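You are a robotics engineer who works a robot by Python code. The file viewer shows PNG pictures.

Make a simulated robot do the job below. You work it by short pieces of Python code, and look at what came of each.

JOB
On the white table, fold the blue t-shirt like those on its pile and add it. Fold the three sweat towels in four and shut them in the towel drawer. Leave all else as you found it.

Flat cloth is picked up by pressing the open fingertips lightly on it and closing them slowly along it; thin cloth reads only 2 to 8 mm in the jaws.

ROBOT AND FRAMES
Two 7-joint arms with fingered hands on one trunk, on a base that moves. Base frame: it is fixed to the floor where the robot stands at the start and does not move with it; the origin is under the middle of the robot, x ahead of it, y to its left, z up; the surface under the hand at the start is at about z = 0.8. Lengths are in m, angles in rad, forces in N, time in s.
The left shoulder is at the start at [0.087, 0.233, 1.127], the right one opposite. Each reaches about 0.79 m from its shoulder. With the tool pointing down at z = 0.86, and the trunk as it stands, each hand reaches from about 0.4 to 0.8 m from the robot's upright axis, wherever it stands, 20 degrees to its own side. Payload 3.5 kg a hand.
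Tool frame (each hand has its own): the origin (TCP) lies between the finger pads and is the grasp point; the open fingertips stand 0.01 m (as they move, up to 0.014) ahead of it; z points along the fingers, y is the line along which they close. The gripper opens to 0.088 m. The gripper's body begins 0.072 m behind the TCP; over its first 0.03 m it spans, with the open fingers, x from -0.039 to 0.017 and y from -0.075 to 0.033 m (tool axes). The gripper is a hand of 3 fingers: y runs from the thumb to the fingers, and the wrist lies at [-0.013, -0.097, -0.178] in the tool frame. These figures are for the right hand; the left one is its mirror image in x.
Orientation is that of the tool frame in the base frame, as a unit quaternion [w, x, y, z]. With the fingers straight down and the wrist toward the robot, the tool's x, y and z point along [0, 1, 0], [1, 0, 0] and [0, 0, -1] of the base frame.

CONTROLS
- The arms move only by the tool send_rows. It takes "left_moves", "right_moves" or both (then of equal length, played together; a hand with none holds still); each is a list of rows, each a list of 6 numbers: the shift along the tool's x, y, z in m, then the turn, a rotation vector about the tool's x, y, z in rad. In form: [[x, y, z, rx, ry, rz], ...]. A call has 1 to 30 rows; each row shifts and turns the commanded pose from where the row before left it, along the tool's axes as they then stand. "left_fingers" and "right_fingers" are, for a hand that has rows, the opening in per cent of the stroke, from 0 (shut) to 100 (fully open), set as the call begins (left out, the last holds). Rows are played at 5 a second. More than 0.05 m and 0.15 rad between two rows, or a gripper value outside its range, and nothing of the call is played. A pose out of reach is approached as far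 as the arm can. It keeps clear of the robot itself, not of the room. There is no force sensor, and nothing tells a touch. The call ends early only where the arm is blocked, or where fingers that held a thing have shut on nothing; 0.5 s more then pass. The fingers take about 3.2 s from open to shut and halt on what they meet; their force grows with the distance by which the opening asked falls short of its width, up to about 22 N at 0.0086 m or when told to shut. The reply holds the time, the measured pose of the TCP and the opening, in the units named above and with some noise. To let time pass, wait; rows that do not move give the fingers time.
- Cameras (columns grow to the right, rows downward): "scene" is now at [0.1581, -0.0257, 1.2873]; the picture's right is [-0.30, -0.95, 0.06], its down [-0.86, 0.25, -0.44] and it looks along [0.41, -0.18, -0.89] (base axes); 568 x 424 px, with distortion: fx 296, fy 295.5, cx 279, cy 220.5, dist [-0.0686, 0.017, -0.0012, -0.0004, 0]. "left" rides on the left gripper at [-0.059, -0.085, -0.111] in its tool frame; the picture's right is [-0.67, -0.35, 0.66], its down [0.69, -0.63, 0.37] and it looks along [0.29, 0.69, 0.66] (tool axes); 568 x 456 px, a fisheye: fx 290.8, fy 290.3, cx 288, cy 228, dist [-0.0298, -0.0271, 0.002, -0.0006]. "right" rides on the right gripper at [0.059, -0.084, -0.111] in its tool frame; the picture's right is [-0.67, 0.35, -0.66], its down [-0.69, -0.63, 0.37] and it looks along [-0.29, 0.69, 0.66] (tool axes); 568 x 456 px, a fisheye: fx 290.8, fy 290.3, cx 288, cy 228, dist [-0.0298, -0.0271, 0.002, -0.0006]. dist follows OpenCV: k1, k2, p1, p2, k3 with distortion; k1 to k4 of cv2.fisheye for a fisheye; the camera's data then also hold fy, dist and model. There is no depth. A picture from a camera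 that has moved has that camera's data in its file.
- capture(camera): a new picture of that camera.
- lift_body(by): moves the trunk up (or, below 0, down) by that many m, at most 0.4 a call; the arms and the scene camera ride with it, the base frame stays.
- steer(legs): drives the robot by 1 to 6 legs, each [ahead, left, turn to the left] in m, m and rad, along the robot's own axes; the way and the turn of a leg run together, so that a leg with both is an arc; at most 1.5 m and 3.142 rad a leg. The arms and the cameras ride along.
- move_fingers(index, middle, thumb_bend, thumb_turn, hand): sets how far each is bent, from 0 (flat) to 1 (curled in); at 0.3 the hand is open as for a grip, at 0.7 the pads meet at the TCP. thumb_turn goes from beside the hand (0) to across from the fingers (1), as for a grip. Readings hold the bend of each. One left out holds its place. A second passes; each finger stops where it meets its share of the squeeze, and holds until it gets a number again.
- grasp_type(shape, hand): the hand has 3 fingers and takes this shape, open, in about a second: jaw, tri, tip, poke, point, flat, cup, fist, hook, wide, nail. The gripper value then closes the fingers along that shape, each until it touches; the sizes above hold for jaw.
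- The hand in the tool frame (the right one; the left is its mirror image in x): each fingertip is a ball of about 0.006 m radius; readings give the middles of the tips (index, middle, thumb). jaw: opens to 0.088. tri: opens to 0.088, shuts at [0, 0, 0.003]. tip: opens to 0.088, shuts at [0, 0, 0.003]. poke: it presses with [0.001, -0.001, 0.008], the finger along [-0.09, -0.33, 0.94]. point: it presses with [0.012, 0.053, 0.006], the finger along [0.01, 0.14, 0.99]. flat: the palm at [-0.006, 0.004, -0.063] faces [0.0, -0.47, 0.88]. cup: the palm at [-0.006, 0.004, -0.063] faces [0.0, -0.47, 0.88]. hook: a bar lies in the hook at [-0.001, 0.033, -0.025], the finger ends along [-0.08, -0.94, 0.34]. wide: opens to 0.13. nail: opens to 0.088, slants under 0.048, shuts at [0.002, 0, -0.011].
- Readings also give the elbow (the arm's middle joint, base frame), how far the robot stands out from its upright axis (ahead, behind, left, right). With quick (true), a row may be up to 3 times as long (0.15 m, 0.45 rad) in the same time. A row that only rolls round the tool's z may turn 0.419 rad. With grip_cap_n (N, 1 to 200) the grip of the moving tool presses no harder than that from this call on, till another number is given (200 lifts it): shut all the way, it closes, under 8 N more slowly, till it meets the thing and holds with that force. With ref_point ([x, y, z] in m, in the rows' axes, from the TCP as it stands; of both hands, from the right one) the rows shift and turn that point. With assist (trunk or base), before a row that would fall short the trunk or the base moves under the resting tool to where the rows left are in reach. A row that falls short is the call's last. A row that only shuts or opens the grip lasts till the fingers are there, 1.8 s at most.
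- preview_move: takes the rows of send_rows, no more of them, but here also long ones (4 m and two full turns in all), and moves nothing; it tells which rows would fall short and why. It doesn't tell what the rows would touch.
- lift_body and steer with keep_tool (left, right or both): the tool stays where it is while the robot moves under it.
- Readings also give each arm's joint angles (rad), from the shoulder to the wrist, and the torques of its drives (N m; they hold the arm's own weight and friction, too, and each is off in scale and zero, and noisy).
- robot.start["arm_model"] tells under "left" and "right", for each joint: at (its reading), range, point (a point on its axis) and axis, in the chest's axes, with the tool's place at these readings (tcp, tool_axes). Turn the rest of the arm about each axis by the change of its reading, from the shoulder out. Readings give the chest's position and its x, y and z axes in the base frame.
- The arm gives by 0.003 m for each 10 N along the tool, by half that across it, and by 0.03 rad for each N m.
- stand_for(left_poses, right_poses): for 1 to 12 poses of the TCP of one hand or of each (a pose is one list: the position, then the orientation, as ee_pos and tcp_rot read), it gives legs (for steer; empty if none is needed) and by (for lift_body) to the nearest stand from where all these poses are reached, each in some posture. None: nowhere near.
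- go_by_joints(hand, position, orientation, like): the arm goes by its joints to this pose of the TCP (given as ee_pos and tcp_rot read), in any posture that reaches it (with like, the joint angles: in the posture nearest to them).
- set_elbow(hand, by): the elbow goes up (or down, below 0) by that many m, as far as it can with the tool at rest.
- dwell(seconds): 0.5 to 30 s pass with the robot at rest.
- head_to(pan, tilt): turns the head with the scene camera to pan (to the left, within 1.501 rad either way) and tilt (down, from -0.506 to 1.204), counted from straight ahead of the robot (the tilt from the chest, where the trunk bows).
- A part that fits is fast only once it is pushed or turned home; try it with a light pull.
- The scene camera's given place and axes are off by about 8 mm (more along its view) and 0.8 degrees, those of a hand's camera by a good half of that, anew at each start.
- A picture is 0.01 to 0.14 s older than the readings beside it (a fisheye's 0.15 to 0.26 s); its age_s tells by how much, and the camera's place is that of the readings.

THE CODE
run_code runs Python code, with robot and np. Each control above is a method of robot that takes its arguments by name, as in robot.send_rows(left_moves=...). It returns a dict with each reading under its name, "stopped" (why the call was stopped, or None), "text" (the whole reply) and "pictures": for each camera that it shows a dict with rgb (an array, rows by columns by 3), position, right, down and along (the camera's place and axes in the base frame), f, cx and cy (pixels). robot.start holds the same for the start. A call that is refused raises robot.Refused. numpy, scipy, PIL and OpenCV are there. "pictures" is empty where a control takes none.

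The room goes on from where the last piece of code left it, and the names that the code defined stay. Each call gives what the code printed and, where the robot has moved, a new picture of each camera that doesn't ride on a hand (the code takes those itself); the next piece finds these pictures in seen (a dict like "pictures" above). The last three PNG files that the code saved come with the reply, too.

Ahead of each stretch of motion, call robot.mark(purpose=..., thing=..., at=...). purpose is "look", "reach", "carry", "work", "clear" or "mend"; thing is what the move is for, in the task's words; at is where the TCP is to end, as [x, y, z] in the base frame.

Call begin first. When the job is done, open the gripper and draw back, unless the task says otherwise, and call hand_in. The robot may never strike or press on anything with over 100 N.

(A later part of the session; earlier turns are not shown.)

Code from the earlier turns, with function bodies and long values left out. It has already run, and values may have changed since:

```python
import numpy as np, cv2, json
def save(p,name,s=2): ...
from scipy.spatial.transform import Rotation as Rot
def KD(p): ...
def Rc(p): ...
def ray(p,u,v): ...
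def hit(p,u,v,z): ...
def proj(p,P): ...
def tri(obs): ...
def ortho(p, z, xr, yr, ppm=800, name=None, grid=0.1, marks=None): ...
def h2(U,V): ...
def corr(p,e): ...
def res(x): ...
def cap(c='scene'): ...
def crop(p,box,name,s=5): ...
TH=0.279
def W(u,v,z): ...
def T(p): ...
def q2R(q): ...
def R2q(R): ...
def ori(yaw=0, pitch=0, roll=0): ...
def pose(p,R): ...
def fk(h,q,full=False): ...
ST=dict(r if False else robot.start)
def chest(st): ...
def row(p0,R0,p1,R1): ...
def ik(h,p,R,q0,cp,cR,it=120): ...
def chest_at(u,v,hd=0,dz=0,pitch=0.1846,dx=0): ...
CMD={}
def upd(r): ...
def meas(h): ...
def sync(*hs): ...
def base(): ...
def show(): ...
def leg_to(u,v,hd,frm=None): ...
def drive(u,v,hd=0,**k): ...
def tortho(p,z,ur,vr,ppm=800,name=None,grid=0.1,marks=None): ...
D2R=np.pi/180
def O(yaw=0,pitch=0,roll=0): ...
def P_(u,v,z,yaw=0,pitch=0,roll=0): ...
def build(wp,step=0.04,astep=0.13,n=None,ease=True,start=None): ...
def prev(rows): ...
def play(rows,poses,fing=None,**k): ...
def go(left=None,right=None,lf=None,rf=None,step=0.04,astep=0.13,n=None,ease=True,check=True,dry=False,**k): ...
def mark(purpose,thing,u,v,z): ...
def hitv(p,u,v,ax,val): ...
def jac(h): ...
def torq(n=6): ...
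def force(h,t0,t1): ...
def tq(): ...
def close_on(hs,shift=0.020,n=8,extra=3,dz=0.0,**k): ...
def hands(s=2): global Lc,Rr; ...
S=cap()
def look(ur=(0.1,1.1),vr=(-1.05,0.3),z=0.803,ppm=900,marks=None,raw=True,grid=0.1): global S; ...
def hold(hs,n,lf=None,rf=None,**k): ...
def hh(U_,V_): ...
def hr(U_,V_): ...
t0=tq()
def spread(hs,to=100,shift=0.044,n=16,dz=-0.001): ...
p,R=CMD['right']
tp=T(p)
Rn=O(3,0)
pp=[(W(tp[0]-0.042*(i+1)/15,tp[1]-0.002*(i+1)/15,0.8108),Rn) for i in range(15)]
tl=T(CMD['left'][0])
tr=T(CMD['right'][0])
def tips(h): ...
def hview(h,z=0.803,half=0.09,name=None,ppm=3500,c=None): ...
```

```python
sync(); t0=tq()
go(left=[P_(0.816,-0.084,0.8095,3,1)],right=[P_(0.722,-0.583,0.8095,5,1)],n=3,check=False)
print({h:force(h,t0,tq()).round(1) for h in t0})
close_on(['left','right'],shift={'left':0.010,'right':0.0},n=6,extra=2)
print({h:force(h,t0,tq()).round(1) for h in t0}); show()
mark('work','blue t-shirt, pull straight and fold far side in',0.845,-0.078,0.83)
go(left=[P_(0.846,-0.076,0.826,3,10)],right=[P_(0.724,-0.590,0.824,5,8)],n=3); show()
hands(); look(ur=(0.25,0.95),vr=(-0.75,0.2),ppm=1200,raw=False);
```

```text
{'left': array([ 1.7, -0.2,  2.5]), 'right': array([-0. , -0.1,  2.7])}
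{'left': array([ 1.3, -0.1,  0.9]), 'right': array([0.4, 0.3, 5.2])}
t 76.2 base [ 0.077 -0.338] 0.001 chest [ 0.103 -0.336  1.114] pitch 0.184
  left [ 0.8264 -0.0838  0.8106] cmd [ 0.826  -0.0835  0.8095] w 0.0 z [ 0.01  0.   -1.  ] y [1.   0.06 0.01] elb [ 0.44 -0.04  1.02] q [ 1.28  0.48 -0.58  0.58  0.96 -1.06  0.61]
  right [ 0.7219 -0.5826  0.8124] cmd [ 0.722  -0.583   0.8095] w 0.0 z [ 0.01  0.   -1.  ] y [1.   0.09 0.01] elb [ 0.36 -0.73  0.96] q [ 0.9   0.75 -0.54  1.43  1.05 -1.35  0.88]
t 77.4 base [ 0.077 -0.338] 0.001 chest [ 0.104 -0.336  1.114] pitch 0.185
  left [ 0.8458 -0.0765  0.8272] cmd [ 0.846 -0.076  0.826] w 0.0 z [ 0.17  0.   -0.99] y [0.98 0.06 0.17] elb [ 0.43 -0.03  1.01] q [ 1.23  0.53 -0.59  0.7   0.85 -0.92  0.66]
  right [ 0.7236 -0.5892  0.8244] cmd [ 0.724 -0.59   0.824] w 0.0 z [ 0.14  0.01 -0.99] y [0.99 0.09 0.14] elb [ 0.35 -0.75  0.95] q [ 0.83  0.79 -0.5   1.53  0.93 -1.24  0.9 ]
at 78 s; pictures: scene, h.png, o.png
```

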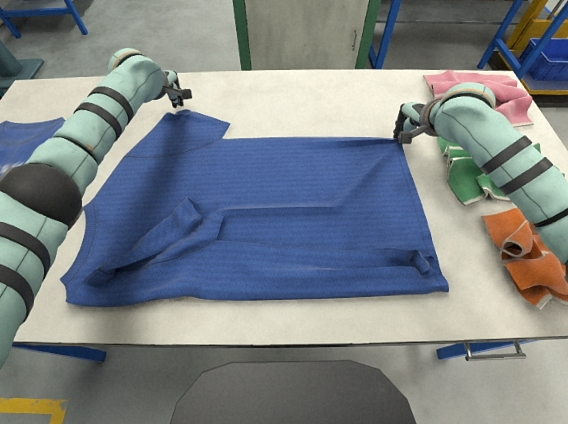

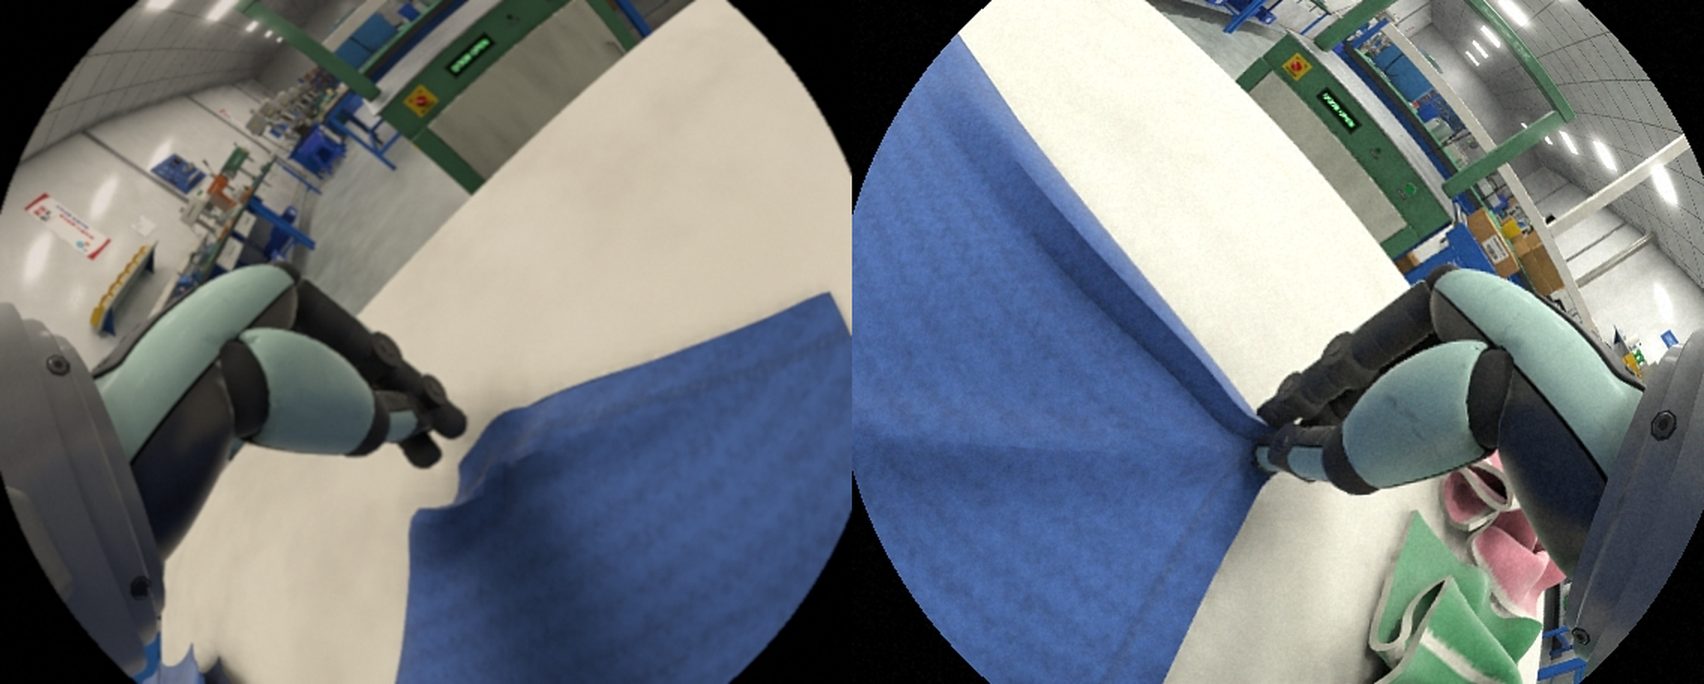

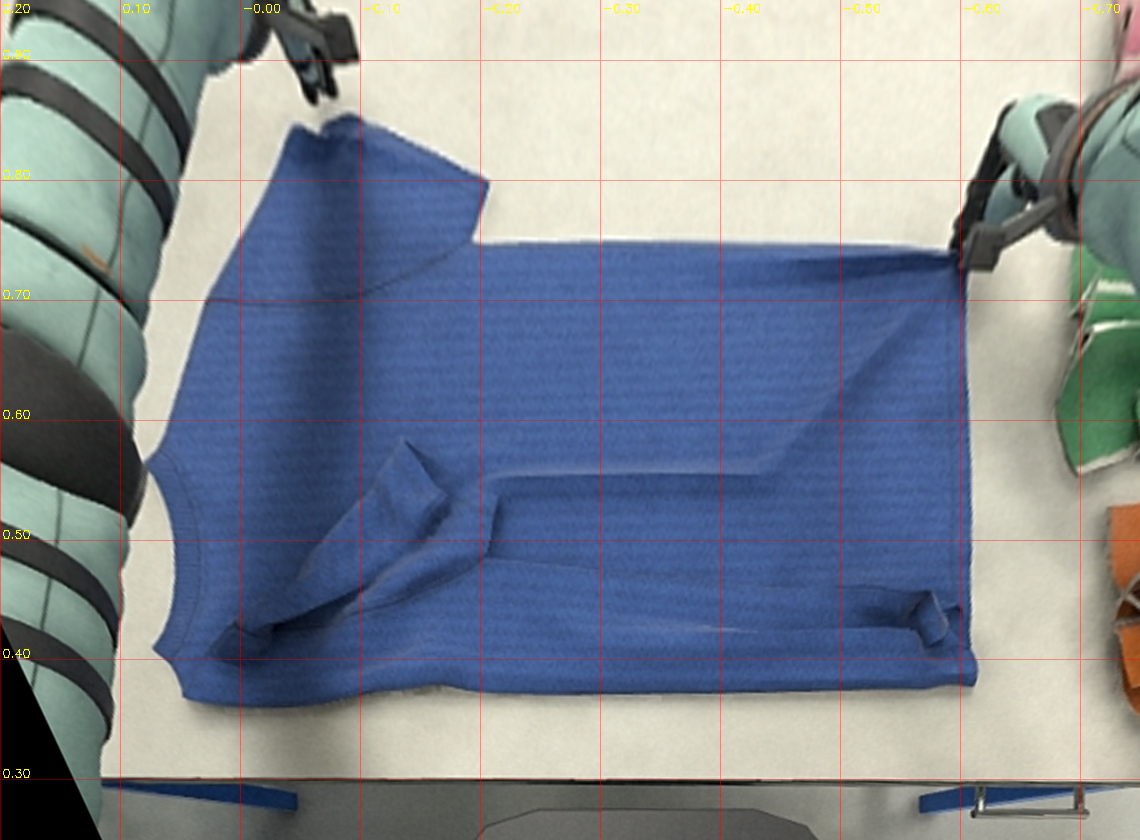

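```python
print(ST['left_fingertips'],ST['left_bend'],ST['right_fingertips'],ST['right_bend'])
p=hview('left',z=0.805); crop(p,(220,220,400,400),'c1.png',5); crop(S,(140,80,240,150),'c2.png',9)
```

```text
[[-0.0053, -0.0036, 0.0014], [0.0079, -0.0065, -0.0006], [0.0015, 0.0068, -0.0009]] [0.72, 0.75, 0.7, 1.0] [[0.0041, 0.0031, 0.0041], [-0.0088, 0.0009, 0.003], [0.0003, -0.0096, 0.0039]] [0.7, 0.71, 0.7, 1.0]
at 79 s; pictures: l.png, c1.png, c2.png
```

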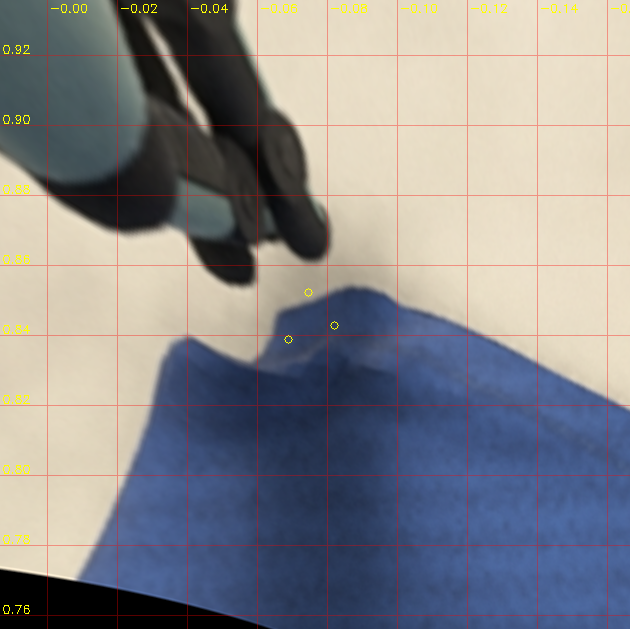

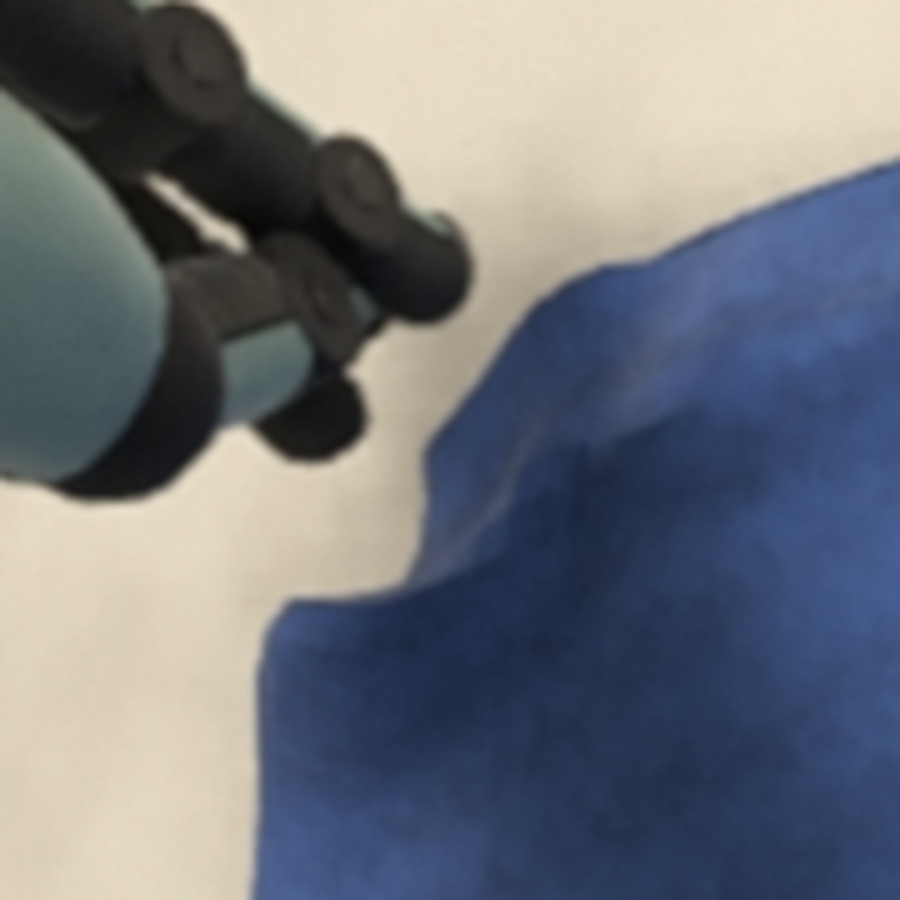

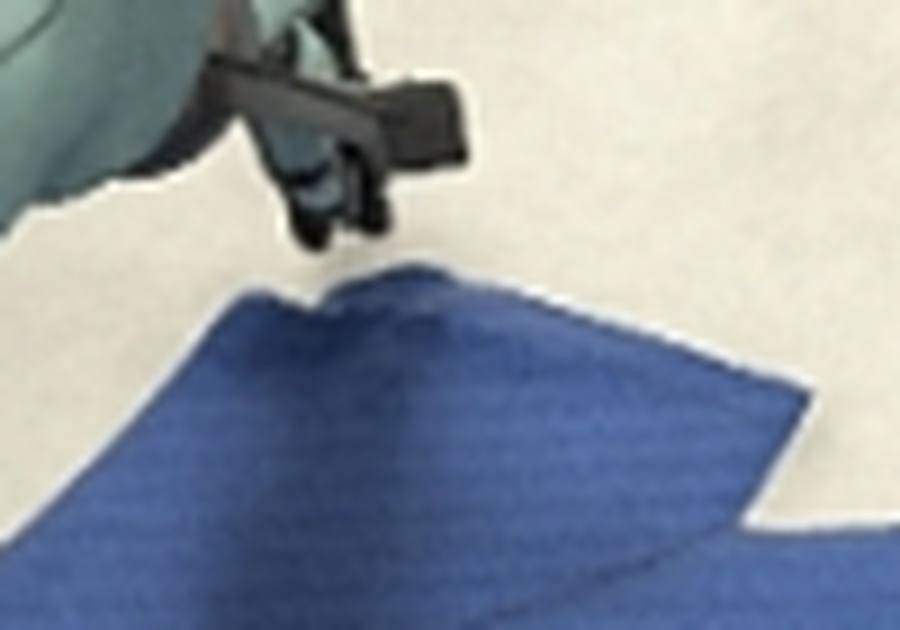

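```python
mark('mend','blue t-shirt, far sleeve tip slipped from the pinch',0.828,-0.078,0.809)
go(left=[P_(0.828,-0.078,0.828,3,1)],n=8,lf=50,check=False); sync('left'); t0=tq()
go(left=[P_(0.828,-0.078,0.8085,3,1)],n=3,check=False)
print(force('left',t0,tq()).round(1), ST['left_ee_pos'], ST['left_gripper_width'])
close_on(['left'],shift=-0.016,n=8,extra=3,grip_cap_n=11)
print(force('left',t0,tq()).round(1),ST['left_fingertips'],ST['left_gripper_width'])
mark('work','blue t-shirt, fold far side in',0.80,-0.078,0.835)
go(left=[P_(0.806,-0.078,0.835,3,8)],n=3); show(); print(ST['left_fingertips'])
hands()
```

```text
[-1.6 -0.1  6.9] [0.8172, 0.1524, 0.8112] 0.0439
[-2.6 -0.7  7.2] [[-0.0049, 0.0018, 0.0032], [0.0101, 0.0015, 0.004], [0.0001, -0.0102, 0.0033]] 0.0
t 86.3 base [ 0.077 -0.338] 0.001 chest [ 0.104 -0.336  1.114] pitch 0.185
  left [ 0.8054 -0.0781  0.8353] cmd [ 0.806 -0.078  0.835] w 0.0 z [ 0.14  0.01 -0.99] y [0.99 0.05 0.14] elb [0.41 0.01 0.98] q [ 1.09  0.62 -0.54  1.06  0.86 -1.16  0.84]
  right [ 0.7239 -0.5893  0.8247] cmd [ 0.724 -0.59   0.824] w 0.0 z [ 0.14  0.01 -0.99] y [0.99 0.08 0.14] elb [ 0.35 -0.75  0.96] q [ 0.83  0.79 -0.5   1.53  0.94 -1.25  0.9 ]
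[[-0.002, 0.0034, 0.0025], [0.0105, 0.0009, 0.0044], [0.0023, -0.0109, 0.0031]]
at 86 s; pictures: scene, h.png
```

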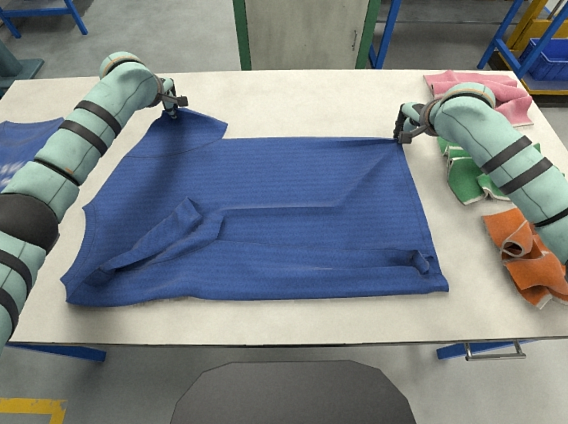

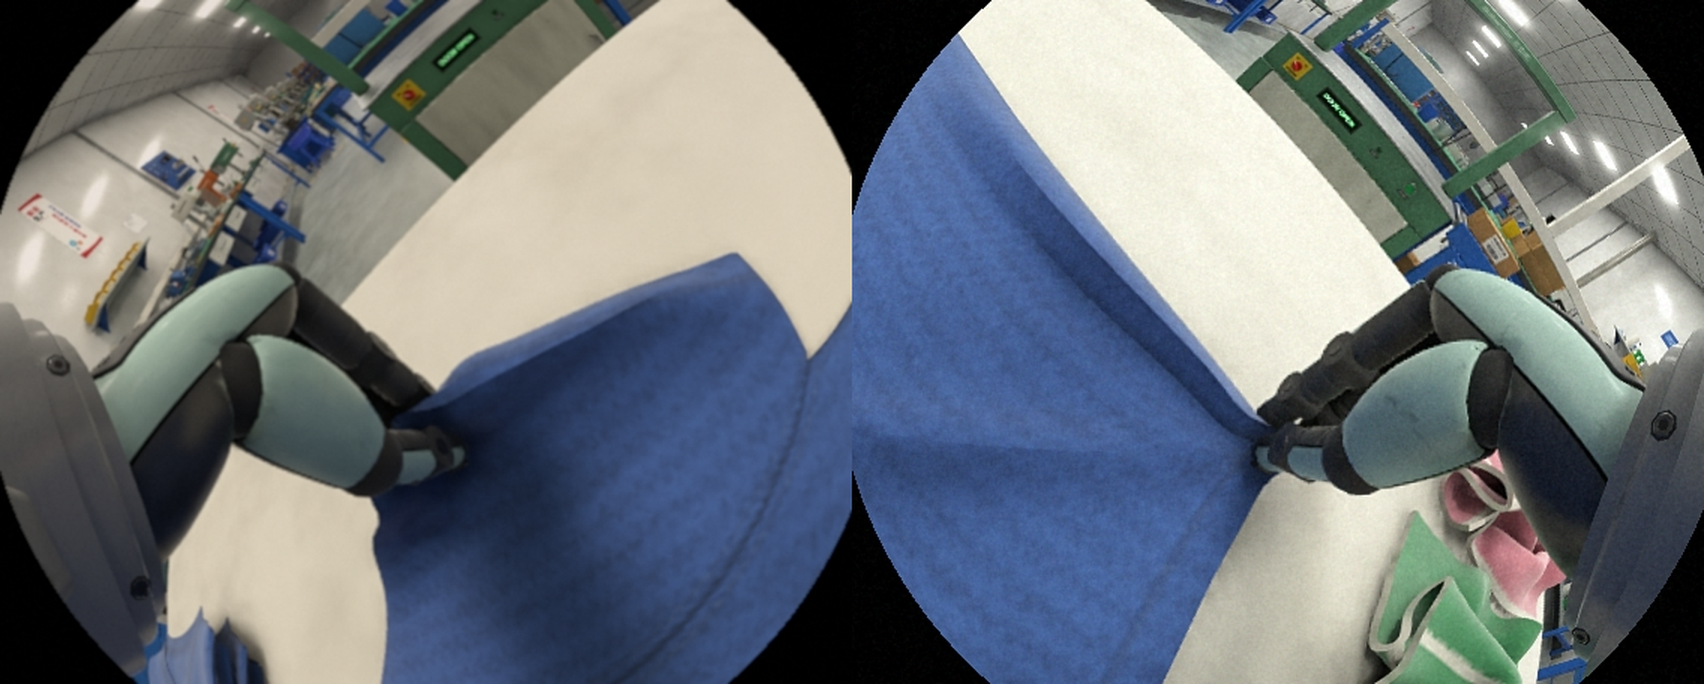

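```python
mark('work','blue t-shirt, fold far side in',0.48,-0.078,0.84)
go(left=[P_(0.765,-0.078,0.872,2,18),P_(0.715,-0.078,0.90,0,26)],right=[P_(0.715,-0.591,0.839,4,18),P_(0.70,-0.592,0.85,3,26)],step=0.025)
drive(-0.04,-0.338); show()
go(left=[P_(0.54,-0.078,0.88,0,29),P_(0.495,-0.078,0.85,0,30)],right=[P_(0.572,-0.592,0.842,3,29),P_(0.562,-0.592,0.832,3,30)],step=0.025); show()
hands(); look(ur=(0.25,0.95),vr=(-0.75,0.2),ppm=1200);
```

```text
t 91.0 base [-0.04 -0.33] 0.002 chest [-0.012 -0.335  1.114] pitch 0.185
  left [ 0.6002 -0.0787  0.8998] cmd [ 0.6002 -0.0787  0.8998] w 0.0 z [ 0.43 -0.   -0.9 ] y [ 0.9  -0.01  0.43] elb [0.21 0.1  0.95] q [ 0.73  0.85 -0.43  1.82  0.63 -1.22  1.14]
  right [ 0.5847 -0.5918  0.8504] cmd [ 0.5847 -0.5918  0.8504] w 0.0 z [ 0.43  0.03 -0.9 ] y [0.9  0.04 0.44] elb [ 0.18 -0.76  0.92] q [ 0.6   0.79 -0.4   1.81  0.52 -1.07  1.05]
t 92.9 base [-0.039 -0.33 ] 0.002 chest [-0.012 -0.335  1.114] pitch 0.184
  left [ 0.4945 -0.078   0.8507] cmd [ 0.495 -0.078  0.85 ] w 0.0 z [ 0.49  0.   -0.87] y [0.87 0.   0.49] elb [0.11 0.12 0.91] q [ 0.34  0.86 -0.38  2.16  0.31 -1.19  1.29]
  right [ 0.5622 -0.5916  0.8324] cmd [ 0.562 -0.592  0.832] w 0.0 z [ 0.5   0.03 -0.87] y [0.87 0.05 0.5 ] elb [ 0.15 -0.76  0.9 ] q [ 0.47  0.77 -0.38  1.87  0.34 -0.97  1.07]
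at 93 s; pictures: scene, h.png, s.png, o.png
```

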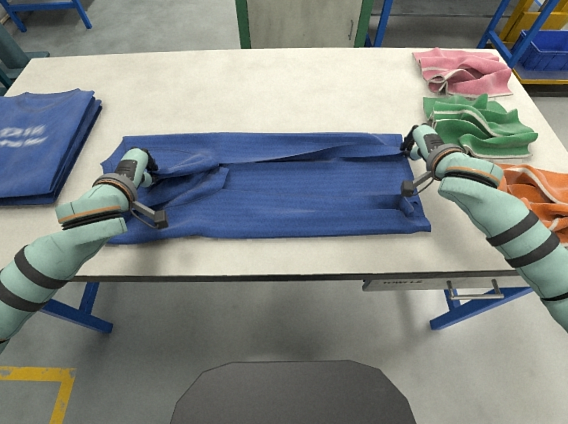

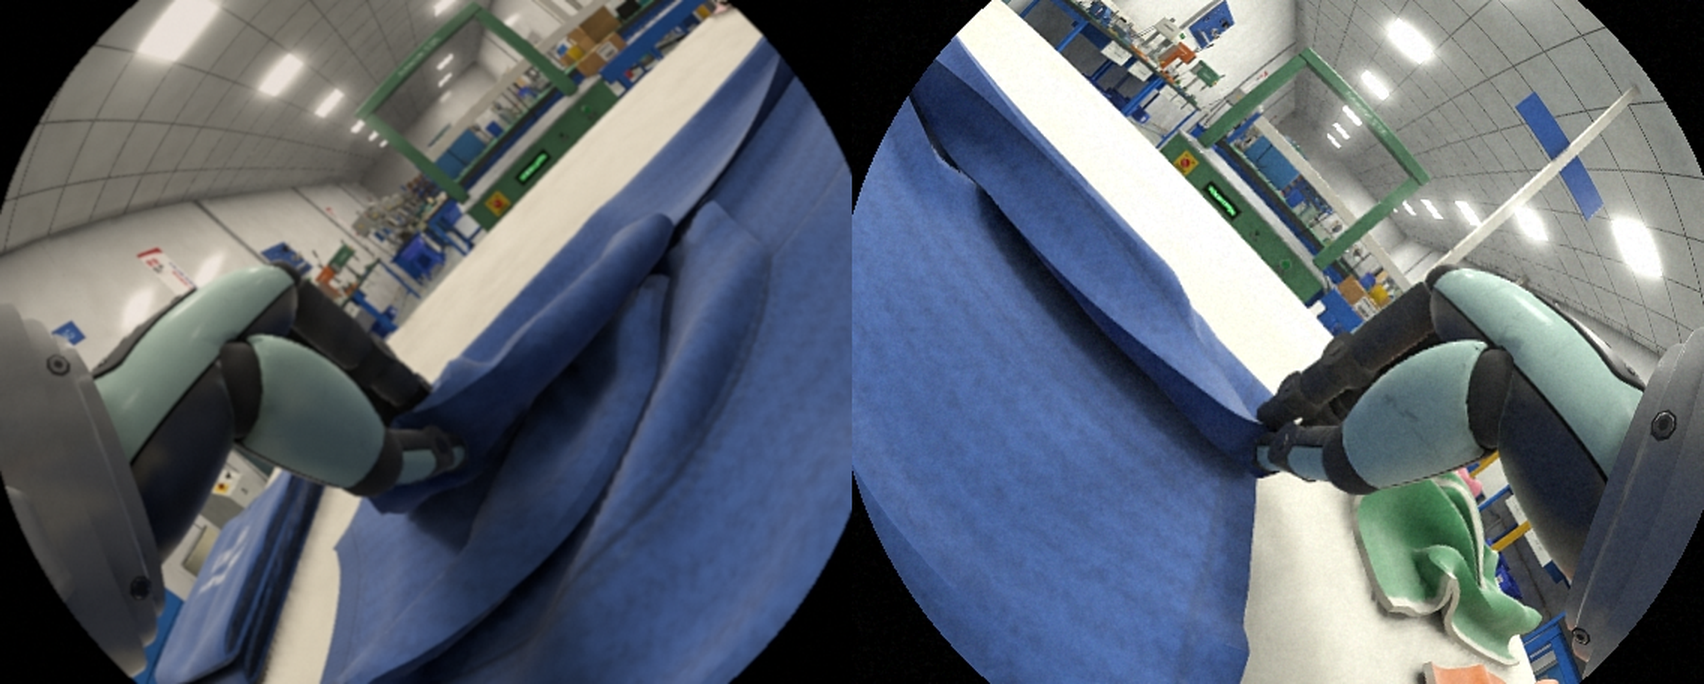

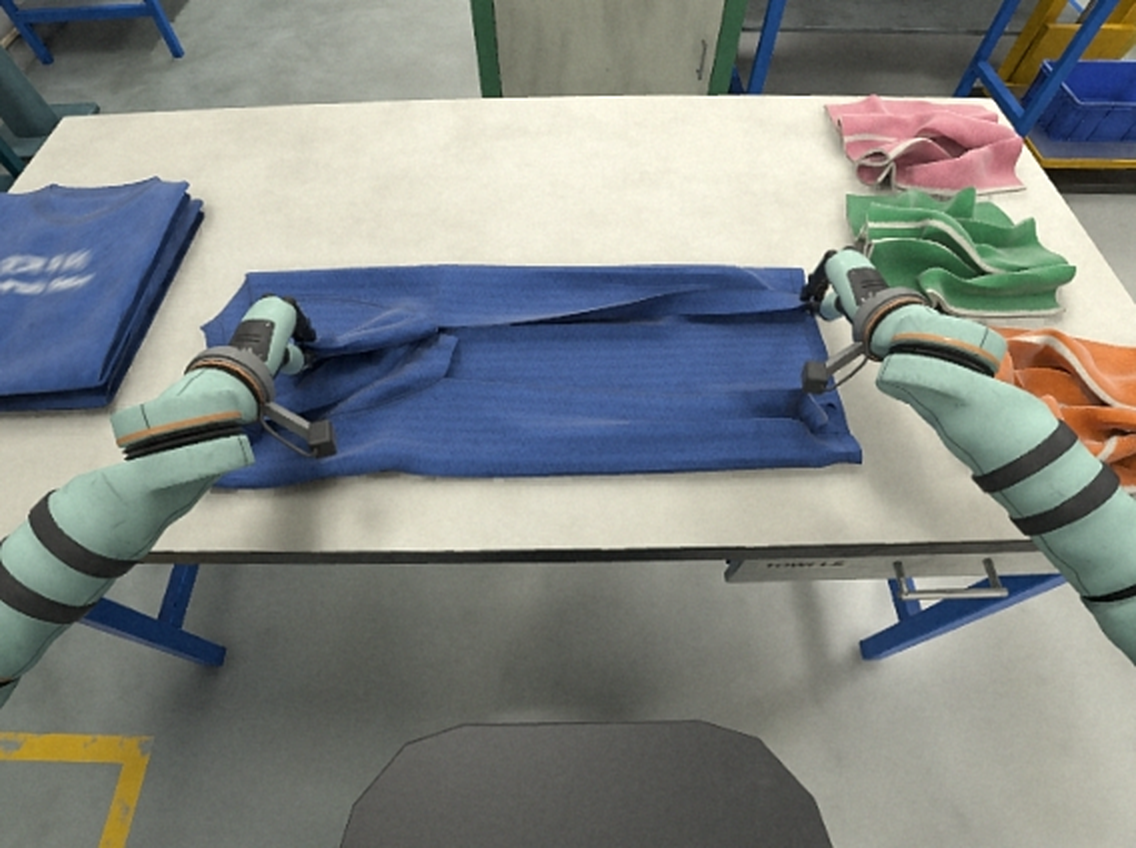

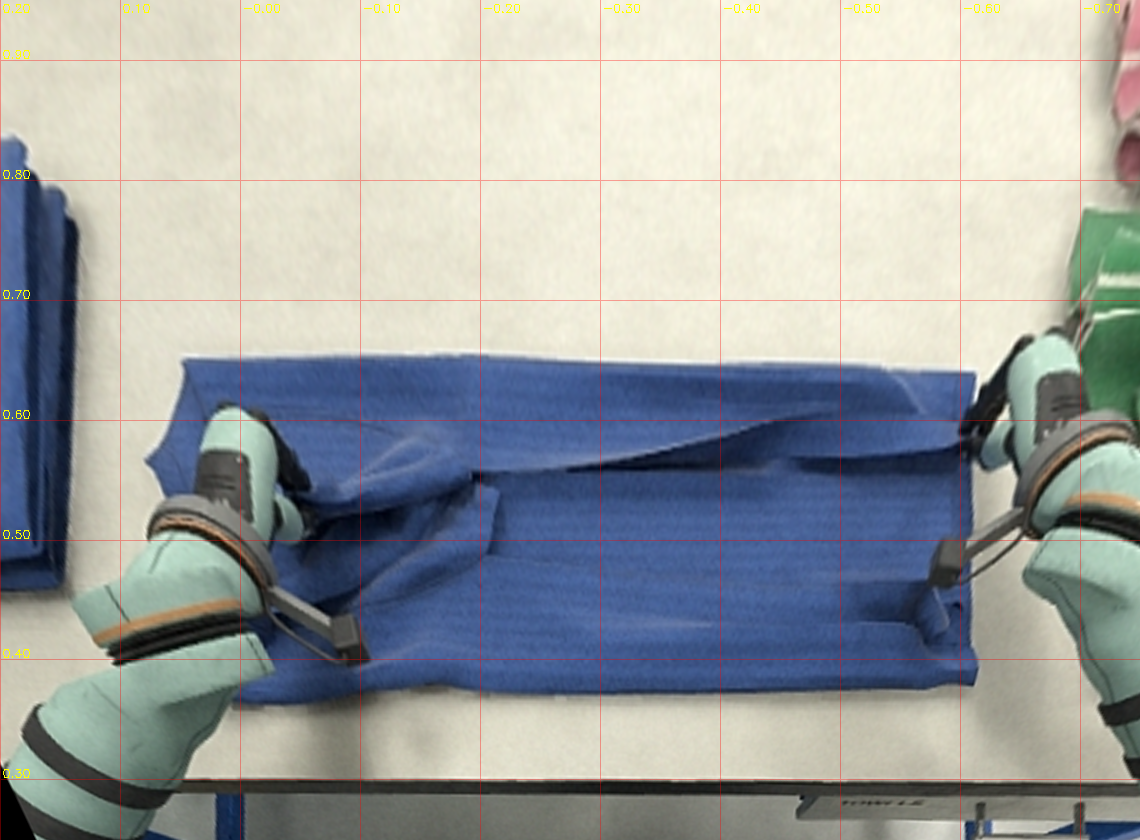

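```python
go(left=[P_(0.44,-0.080,0.836,0,28)],right=[P_(0.535,-0.592,0.822,3,30)],step=0.015); show()
hands(); look(ur=(0.25,0.95),vr=(-0.75,0.2),ppm=1200,z=0.808);
```

```text
t 94.6 base [-0.039 -0.33 ] 0.002 chest [-0.013 -0.335  1.114] pitch 0.183
  left [ 0.4393 -0.0808  0.8367] cmd [ 0.44  -0.08   0.836] w 0.0 z [ 0.47  0.   -0.88] y [0.88 0.   0.47] elb [0.06 0.13 0.9 ] q [ 0.17  0.86 -0.36  2.31  0.26 -1.23  1.32]
  right [ 0.5351 -0.5923  0.8228] cmd [ 0.535 -0.592  0.822] w 0.0 z [ 0.5   0.03 -0.87] y [0.87 0.05 0.5 ] elb [ 0.12 -0.77  0.89] q [ 0.38  0.77 -0.36  1.95  0.3  -0.97  1.08]
at 95 s; pictures: scene, h.png, s.png, o.png
```

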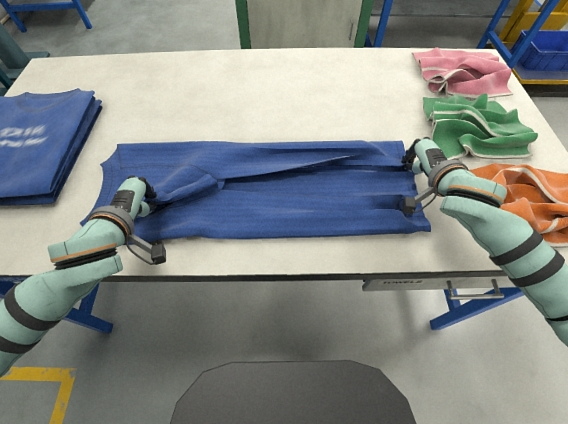

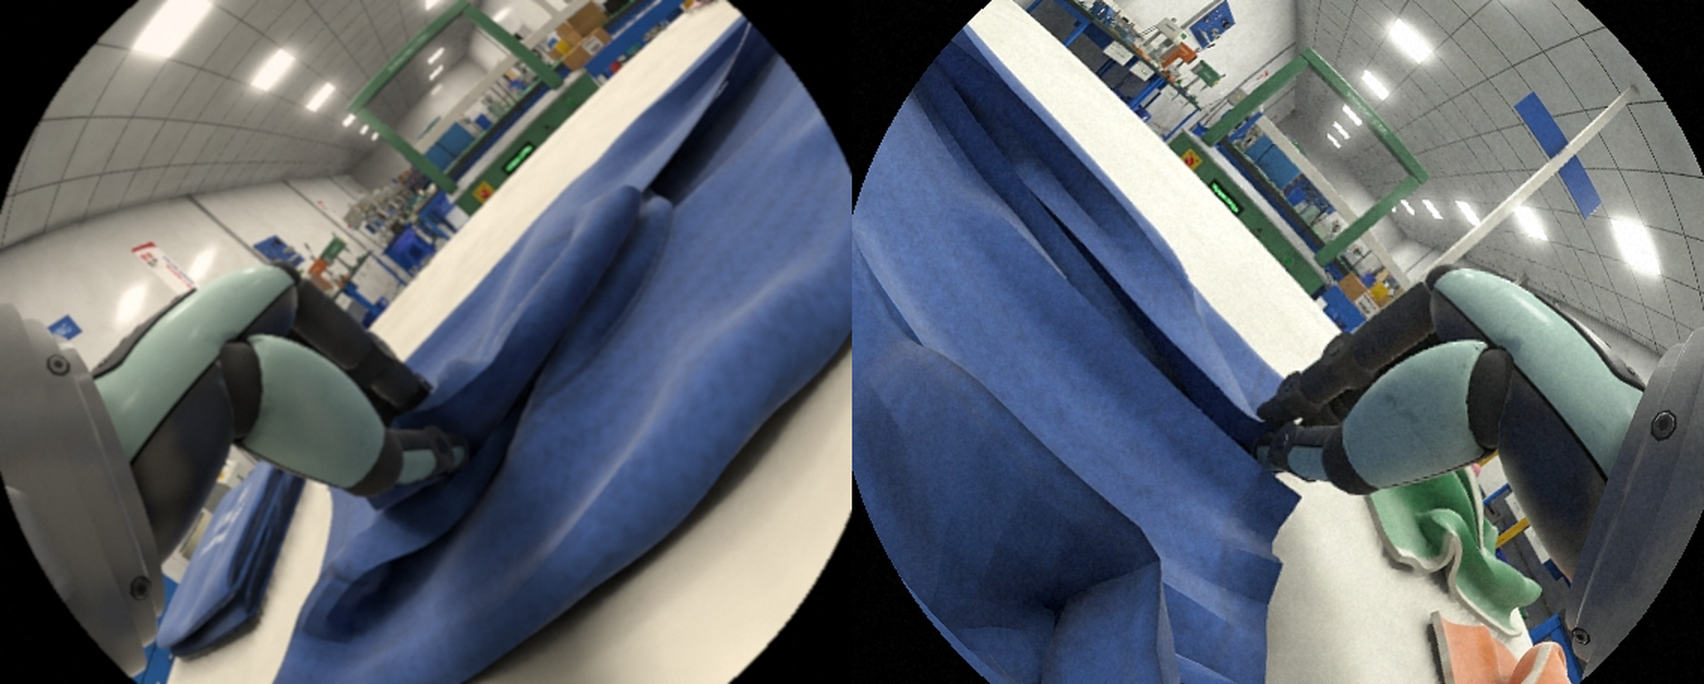

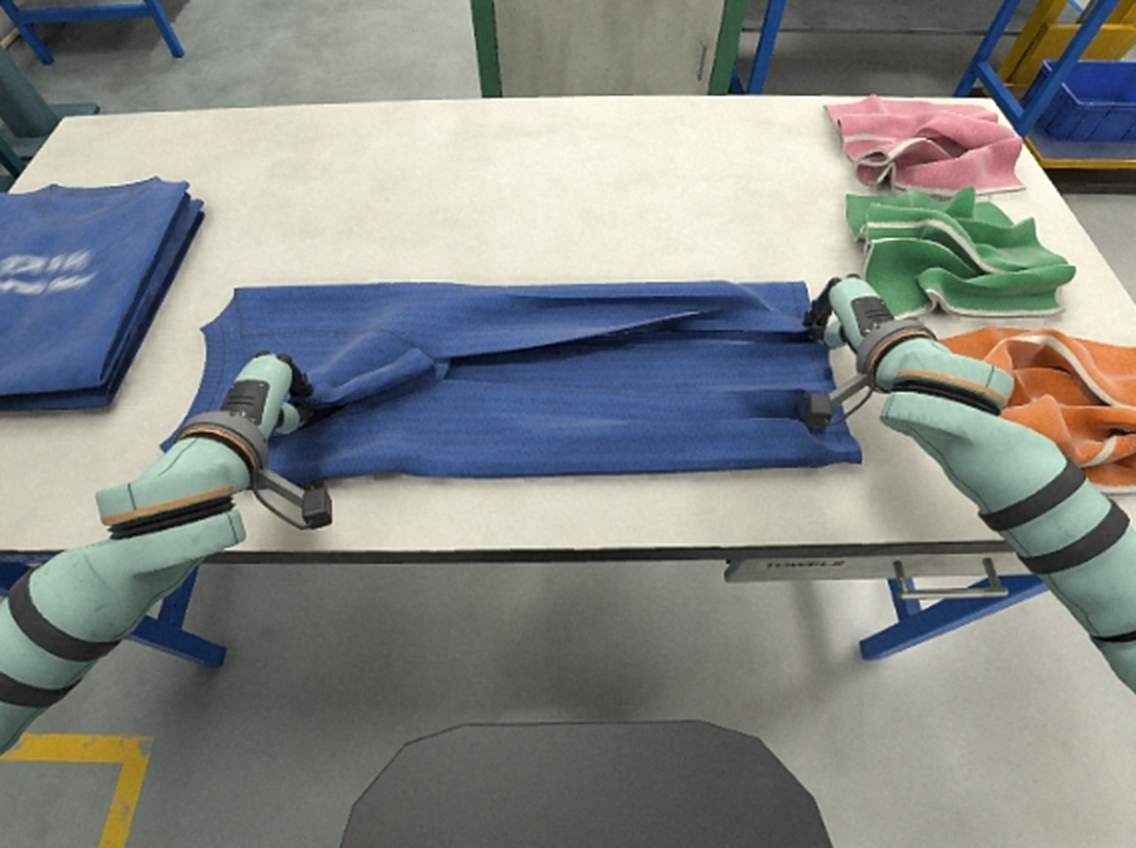

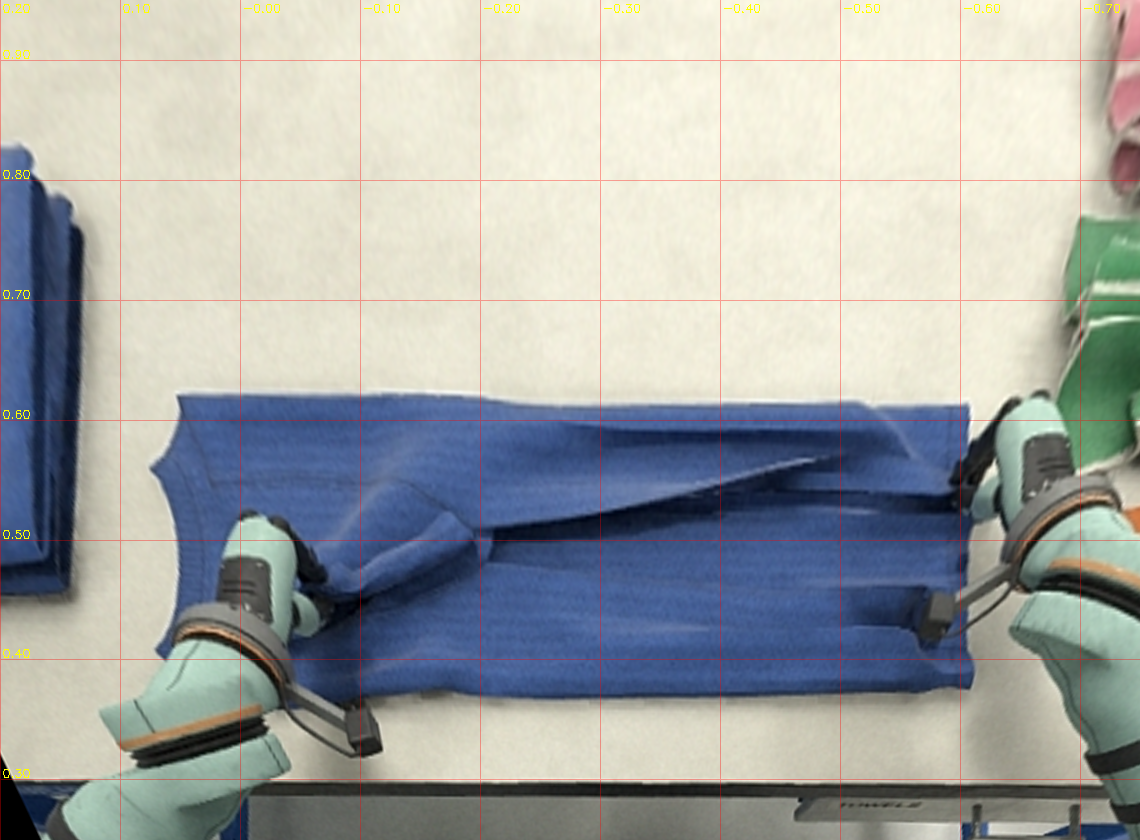

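```python
mark('clear','blue t-shirt, far flap',0.43,-0.16,0.93)
go(left=[P_(0.443,-0.080,0.846,0,28)],right=[P_(0.541,-0.592,0.832,3,30)],n=4,ease=False,lf=35,rf=35,check=False)
go(left=[P_(0.425,-0.082,0.865,-5,26),P_(0.43,-0.12,0.93,-35,5)],right=[P_(0.525,-0.594,0.85,3,28),P_(0.53,-0.65,0.92,30,5)]); show()
hands(); look(ur=(0.25,0.95),vr=(-0.75,0.2),ppm=1200,z=0.808);
```

```text
t 98.2 base [-0.039 -0.33 ] 0.002 chest [-0.012 -0.335  1.115] pitch 0.184
  left [ 0.4286 -0.121   0.931 ] cmd [ 0.43 -0.12  0.93] w 0.0306 z [ 0.07 -0.05 -1.  ] y [ 0.81 -0.57  0.08] elb [0.16 0.17 1.06] q [ 0.74  1.31 -0.46  2.24  1.52 -1.25  0.77]
  right [ 0.5295 -0.6504  0.9202] cmd [ 0.53 -0.65  0.92] w 0.032 z [ 0.08  0.04 -1.  ] y [0.86 0.5  0.09] elb [ 0.18 -0.84  1.05] q [ 0.78  1.27 -0.46  1.74  1.69 -1.17  0.33]
at 98 s; pictures: scene, h.png, s.png, o.png
```

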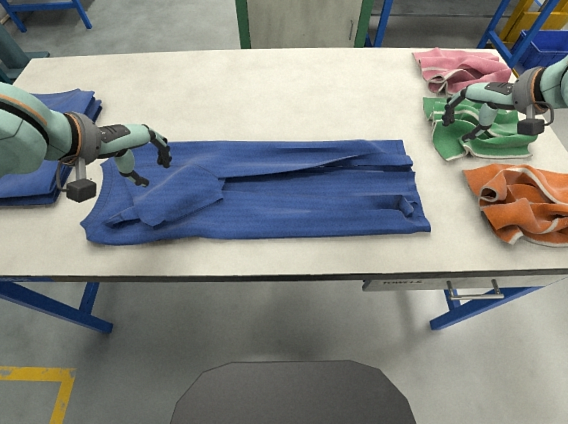

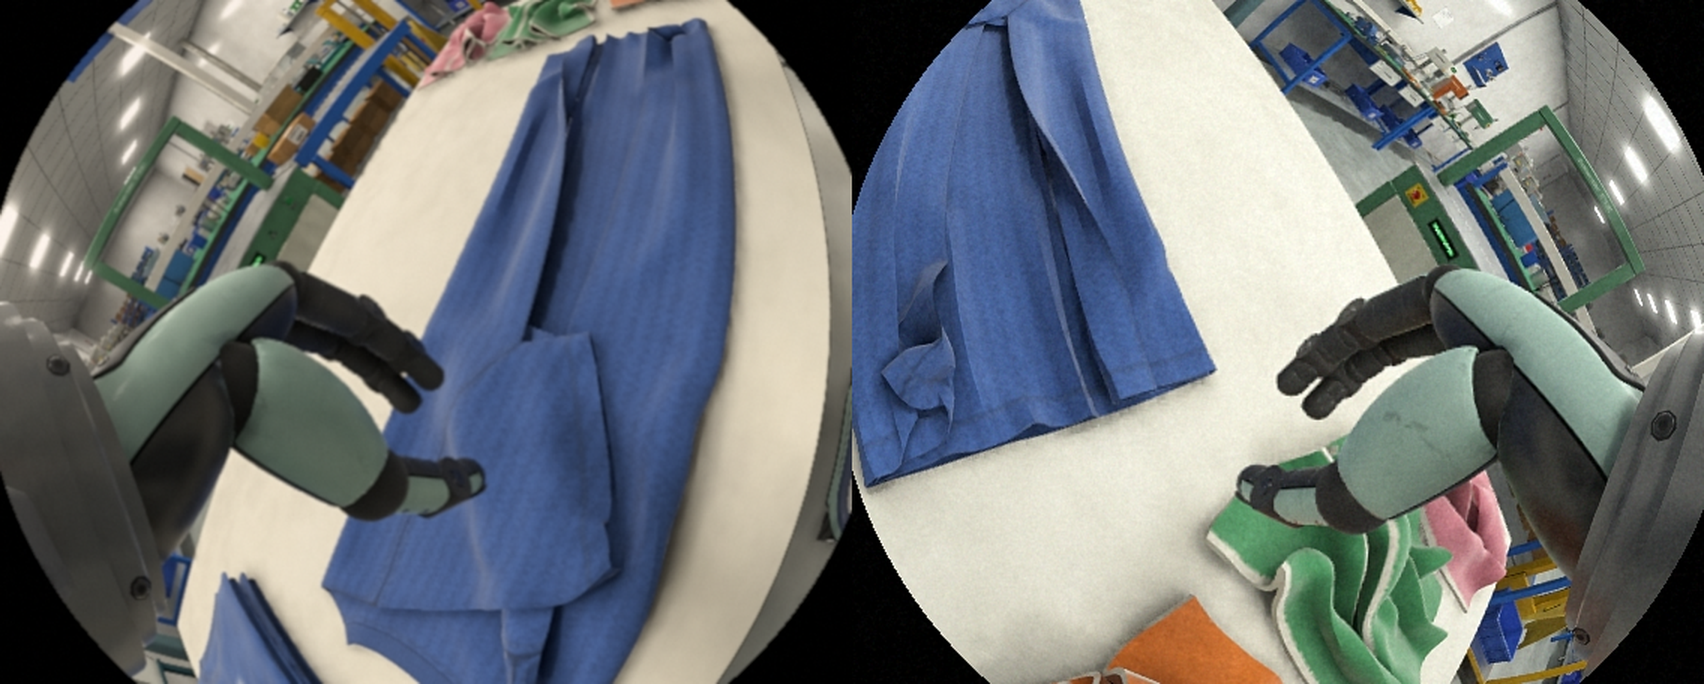

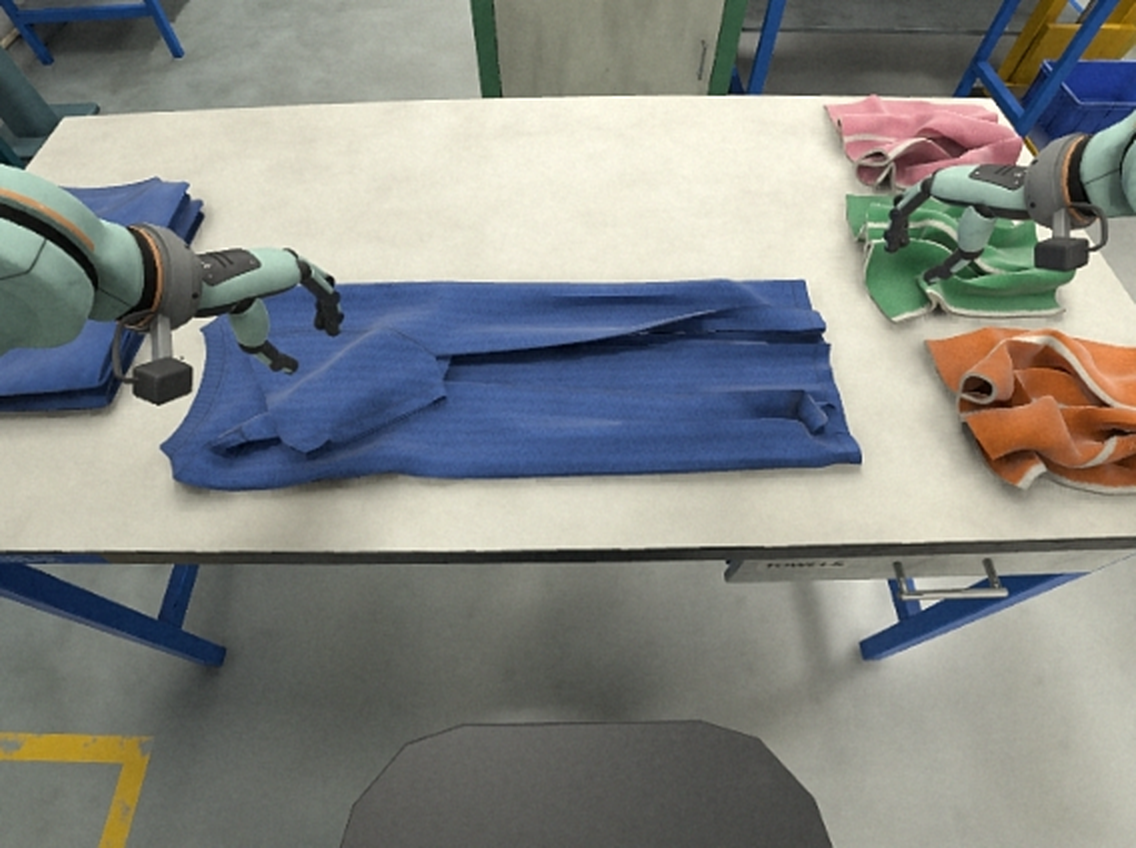

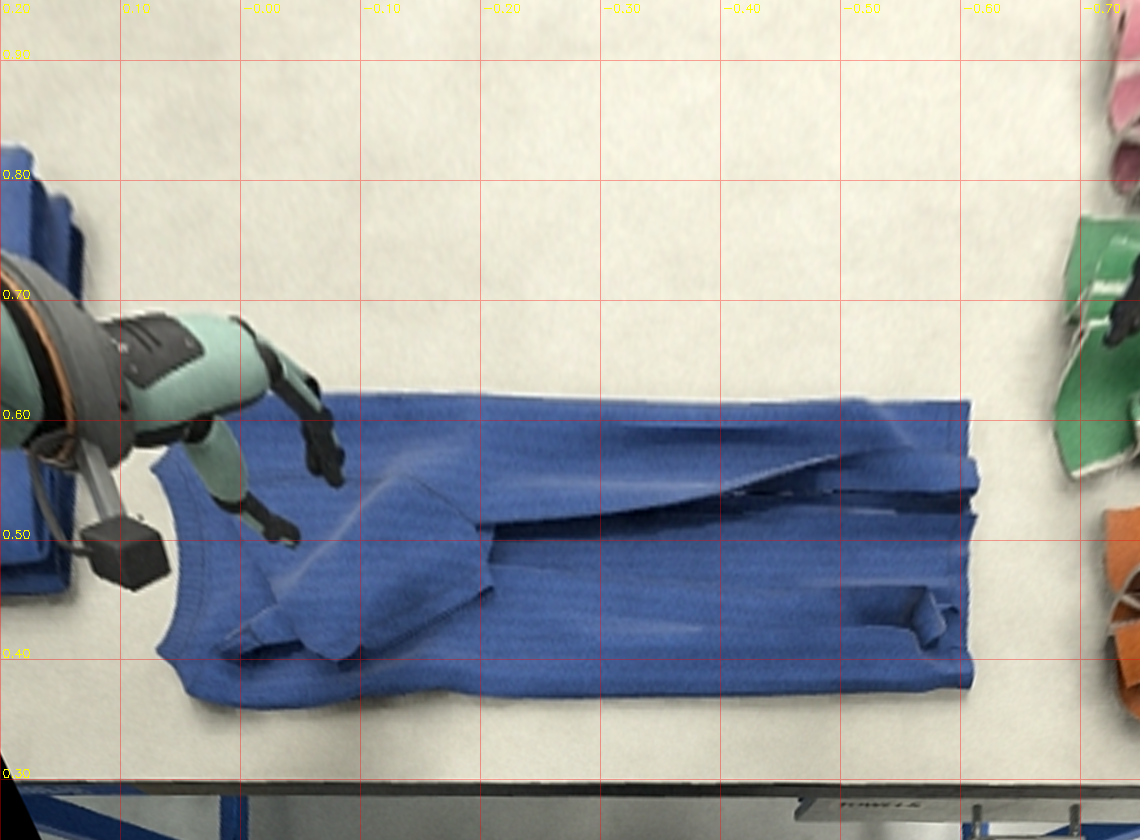

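```python
def relpose(P,bs):
    b,hd=base(); u,v,a=bs
    Rd=Rot.from_rotvec([0,0,hd-(TH+a*D2R)]).as_matrix()
    return (b+Rd@(P[0]-W(u,v,0)),Rd@P[1])
def test(seq,verbose=True):
    # seq: list of (base(u,v,deg), leftpose, rightpose)
    rows={'left':[],'right':[]}; cur=dict(CMD)
    for bs,l,r_ in seq:
        for h,P in(('left',l),('right',r_)):
            P=relpose(P,bs) if P is not None else cur[h]; rows[h].append(row(*cur[h],*P)); cur[h]=P
    ok,t=prev(rows)
    if verbose: print(t)
    return ok
# table legs on the floor
for nm,uv in (('left leg foot',(222,660)),('right leg foot',(866,655))):
    print(nm,T(hit(S,*h2(*uv),0.0)).round(3))
for hd in (-35,-45):
  for yr in (-55,-70):
    b0=(0.02,-0.24,hd); b1=(0.02,-0.02,hd); b2=(0.02,0.24,hd); b3=(0.07,0.27,0)
    yl=-100
    print(hd,yr,'fold'); test([(b0,P_(0.60,-0.585,0.9,yl),P_(0.39,-0.585,0.9,yr)),(b0,P_(0.60,-0.585,0.81,yl),P_(0.39,-0.585,0.81,yr)),
      (b0,P_(0.60,-0.405,1.03,yl,25),P_(0.39,-0.405,1.03,yr,25)),(b2,P_(0.60,-0.185,1.03,yl,25),P_(0.39,-0.185,1.03,yr,25)),
      (b2,P_(0.60,-0.01,0.84,yl,25),P_(0.39,-0.01,0.84,yr,25)),(b2,P_(0.60,0.02,0.81,yl,0),P_(0.39,0.02,0.81,yr,0))])
```

```text
left leg foot [ 0.346  0.412 -0.   ]
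right leg foot [ 0.338 -0.966  0.   ]
-35 -55 fold
right hand would fall short: row 3, 5, 6 (row 3: the arm would meet the robot's body; short by 0.095 m and 0.14 rad; another posture of the arm reaches the last pose; with assist the robot looks for a place from which the rows are in reach)
-35 -70 fold
right hand would fall short: row 3, 4, 5, 6 (row 3: the arm would meet the robot's body; short by 0.195 m and 0.314 rad; another posture of the arm reaches the last pose; with assist the robot looks for a place from which the rows are in reach)
-45 -55 fold
right hand would fall short: row 3, 4 (row 3: the arm would meet the robot's body; short by 0.08 m and 0.122 rad; another posture of the arm reaches the last pose; with assist the robot looks for a place from which the rows are in reach)
-45 -70 fold
right hand would fall short: row 3, 4, 5, 6 (row 3: the arm would meet the robot's body; short by 0.161 m and 0.244 rad; another posture of the arm reaches the last pose; with assist the robot looks for a place from which the rows are in reach)
at 98 s; pictures: scene
```

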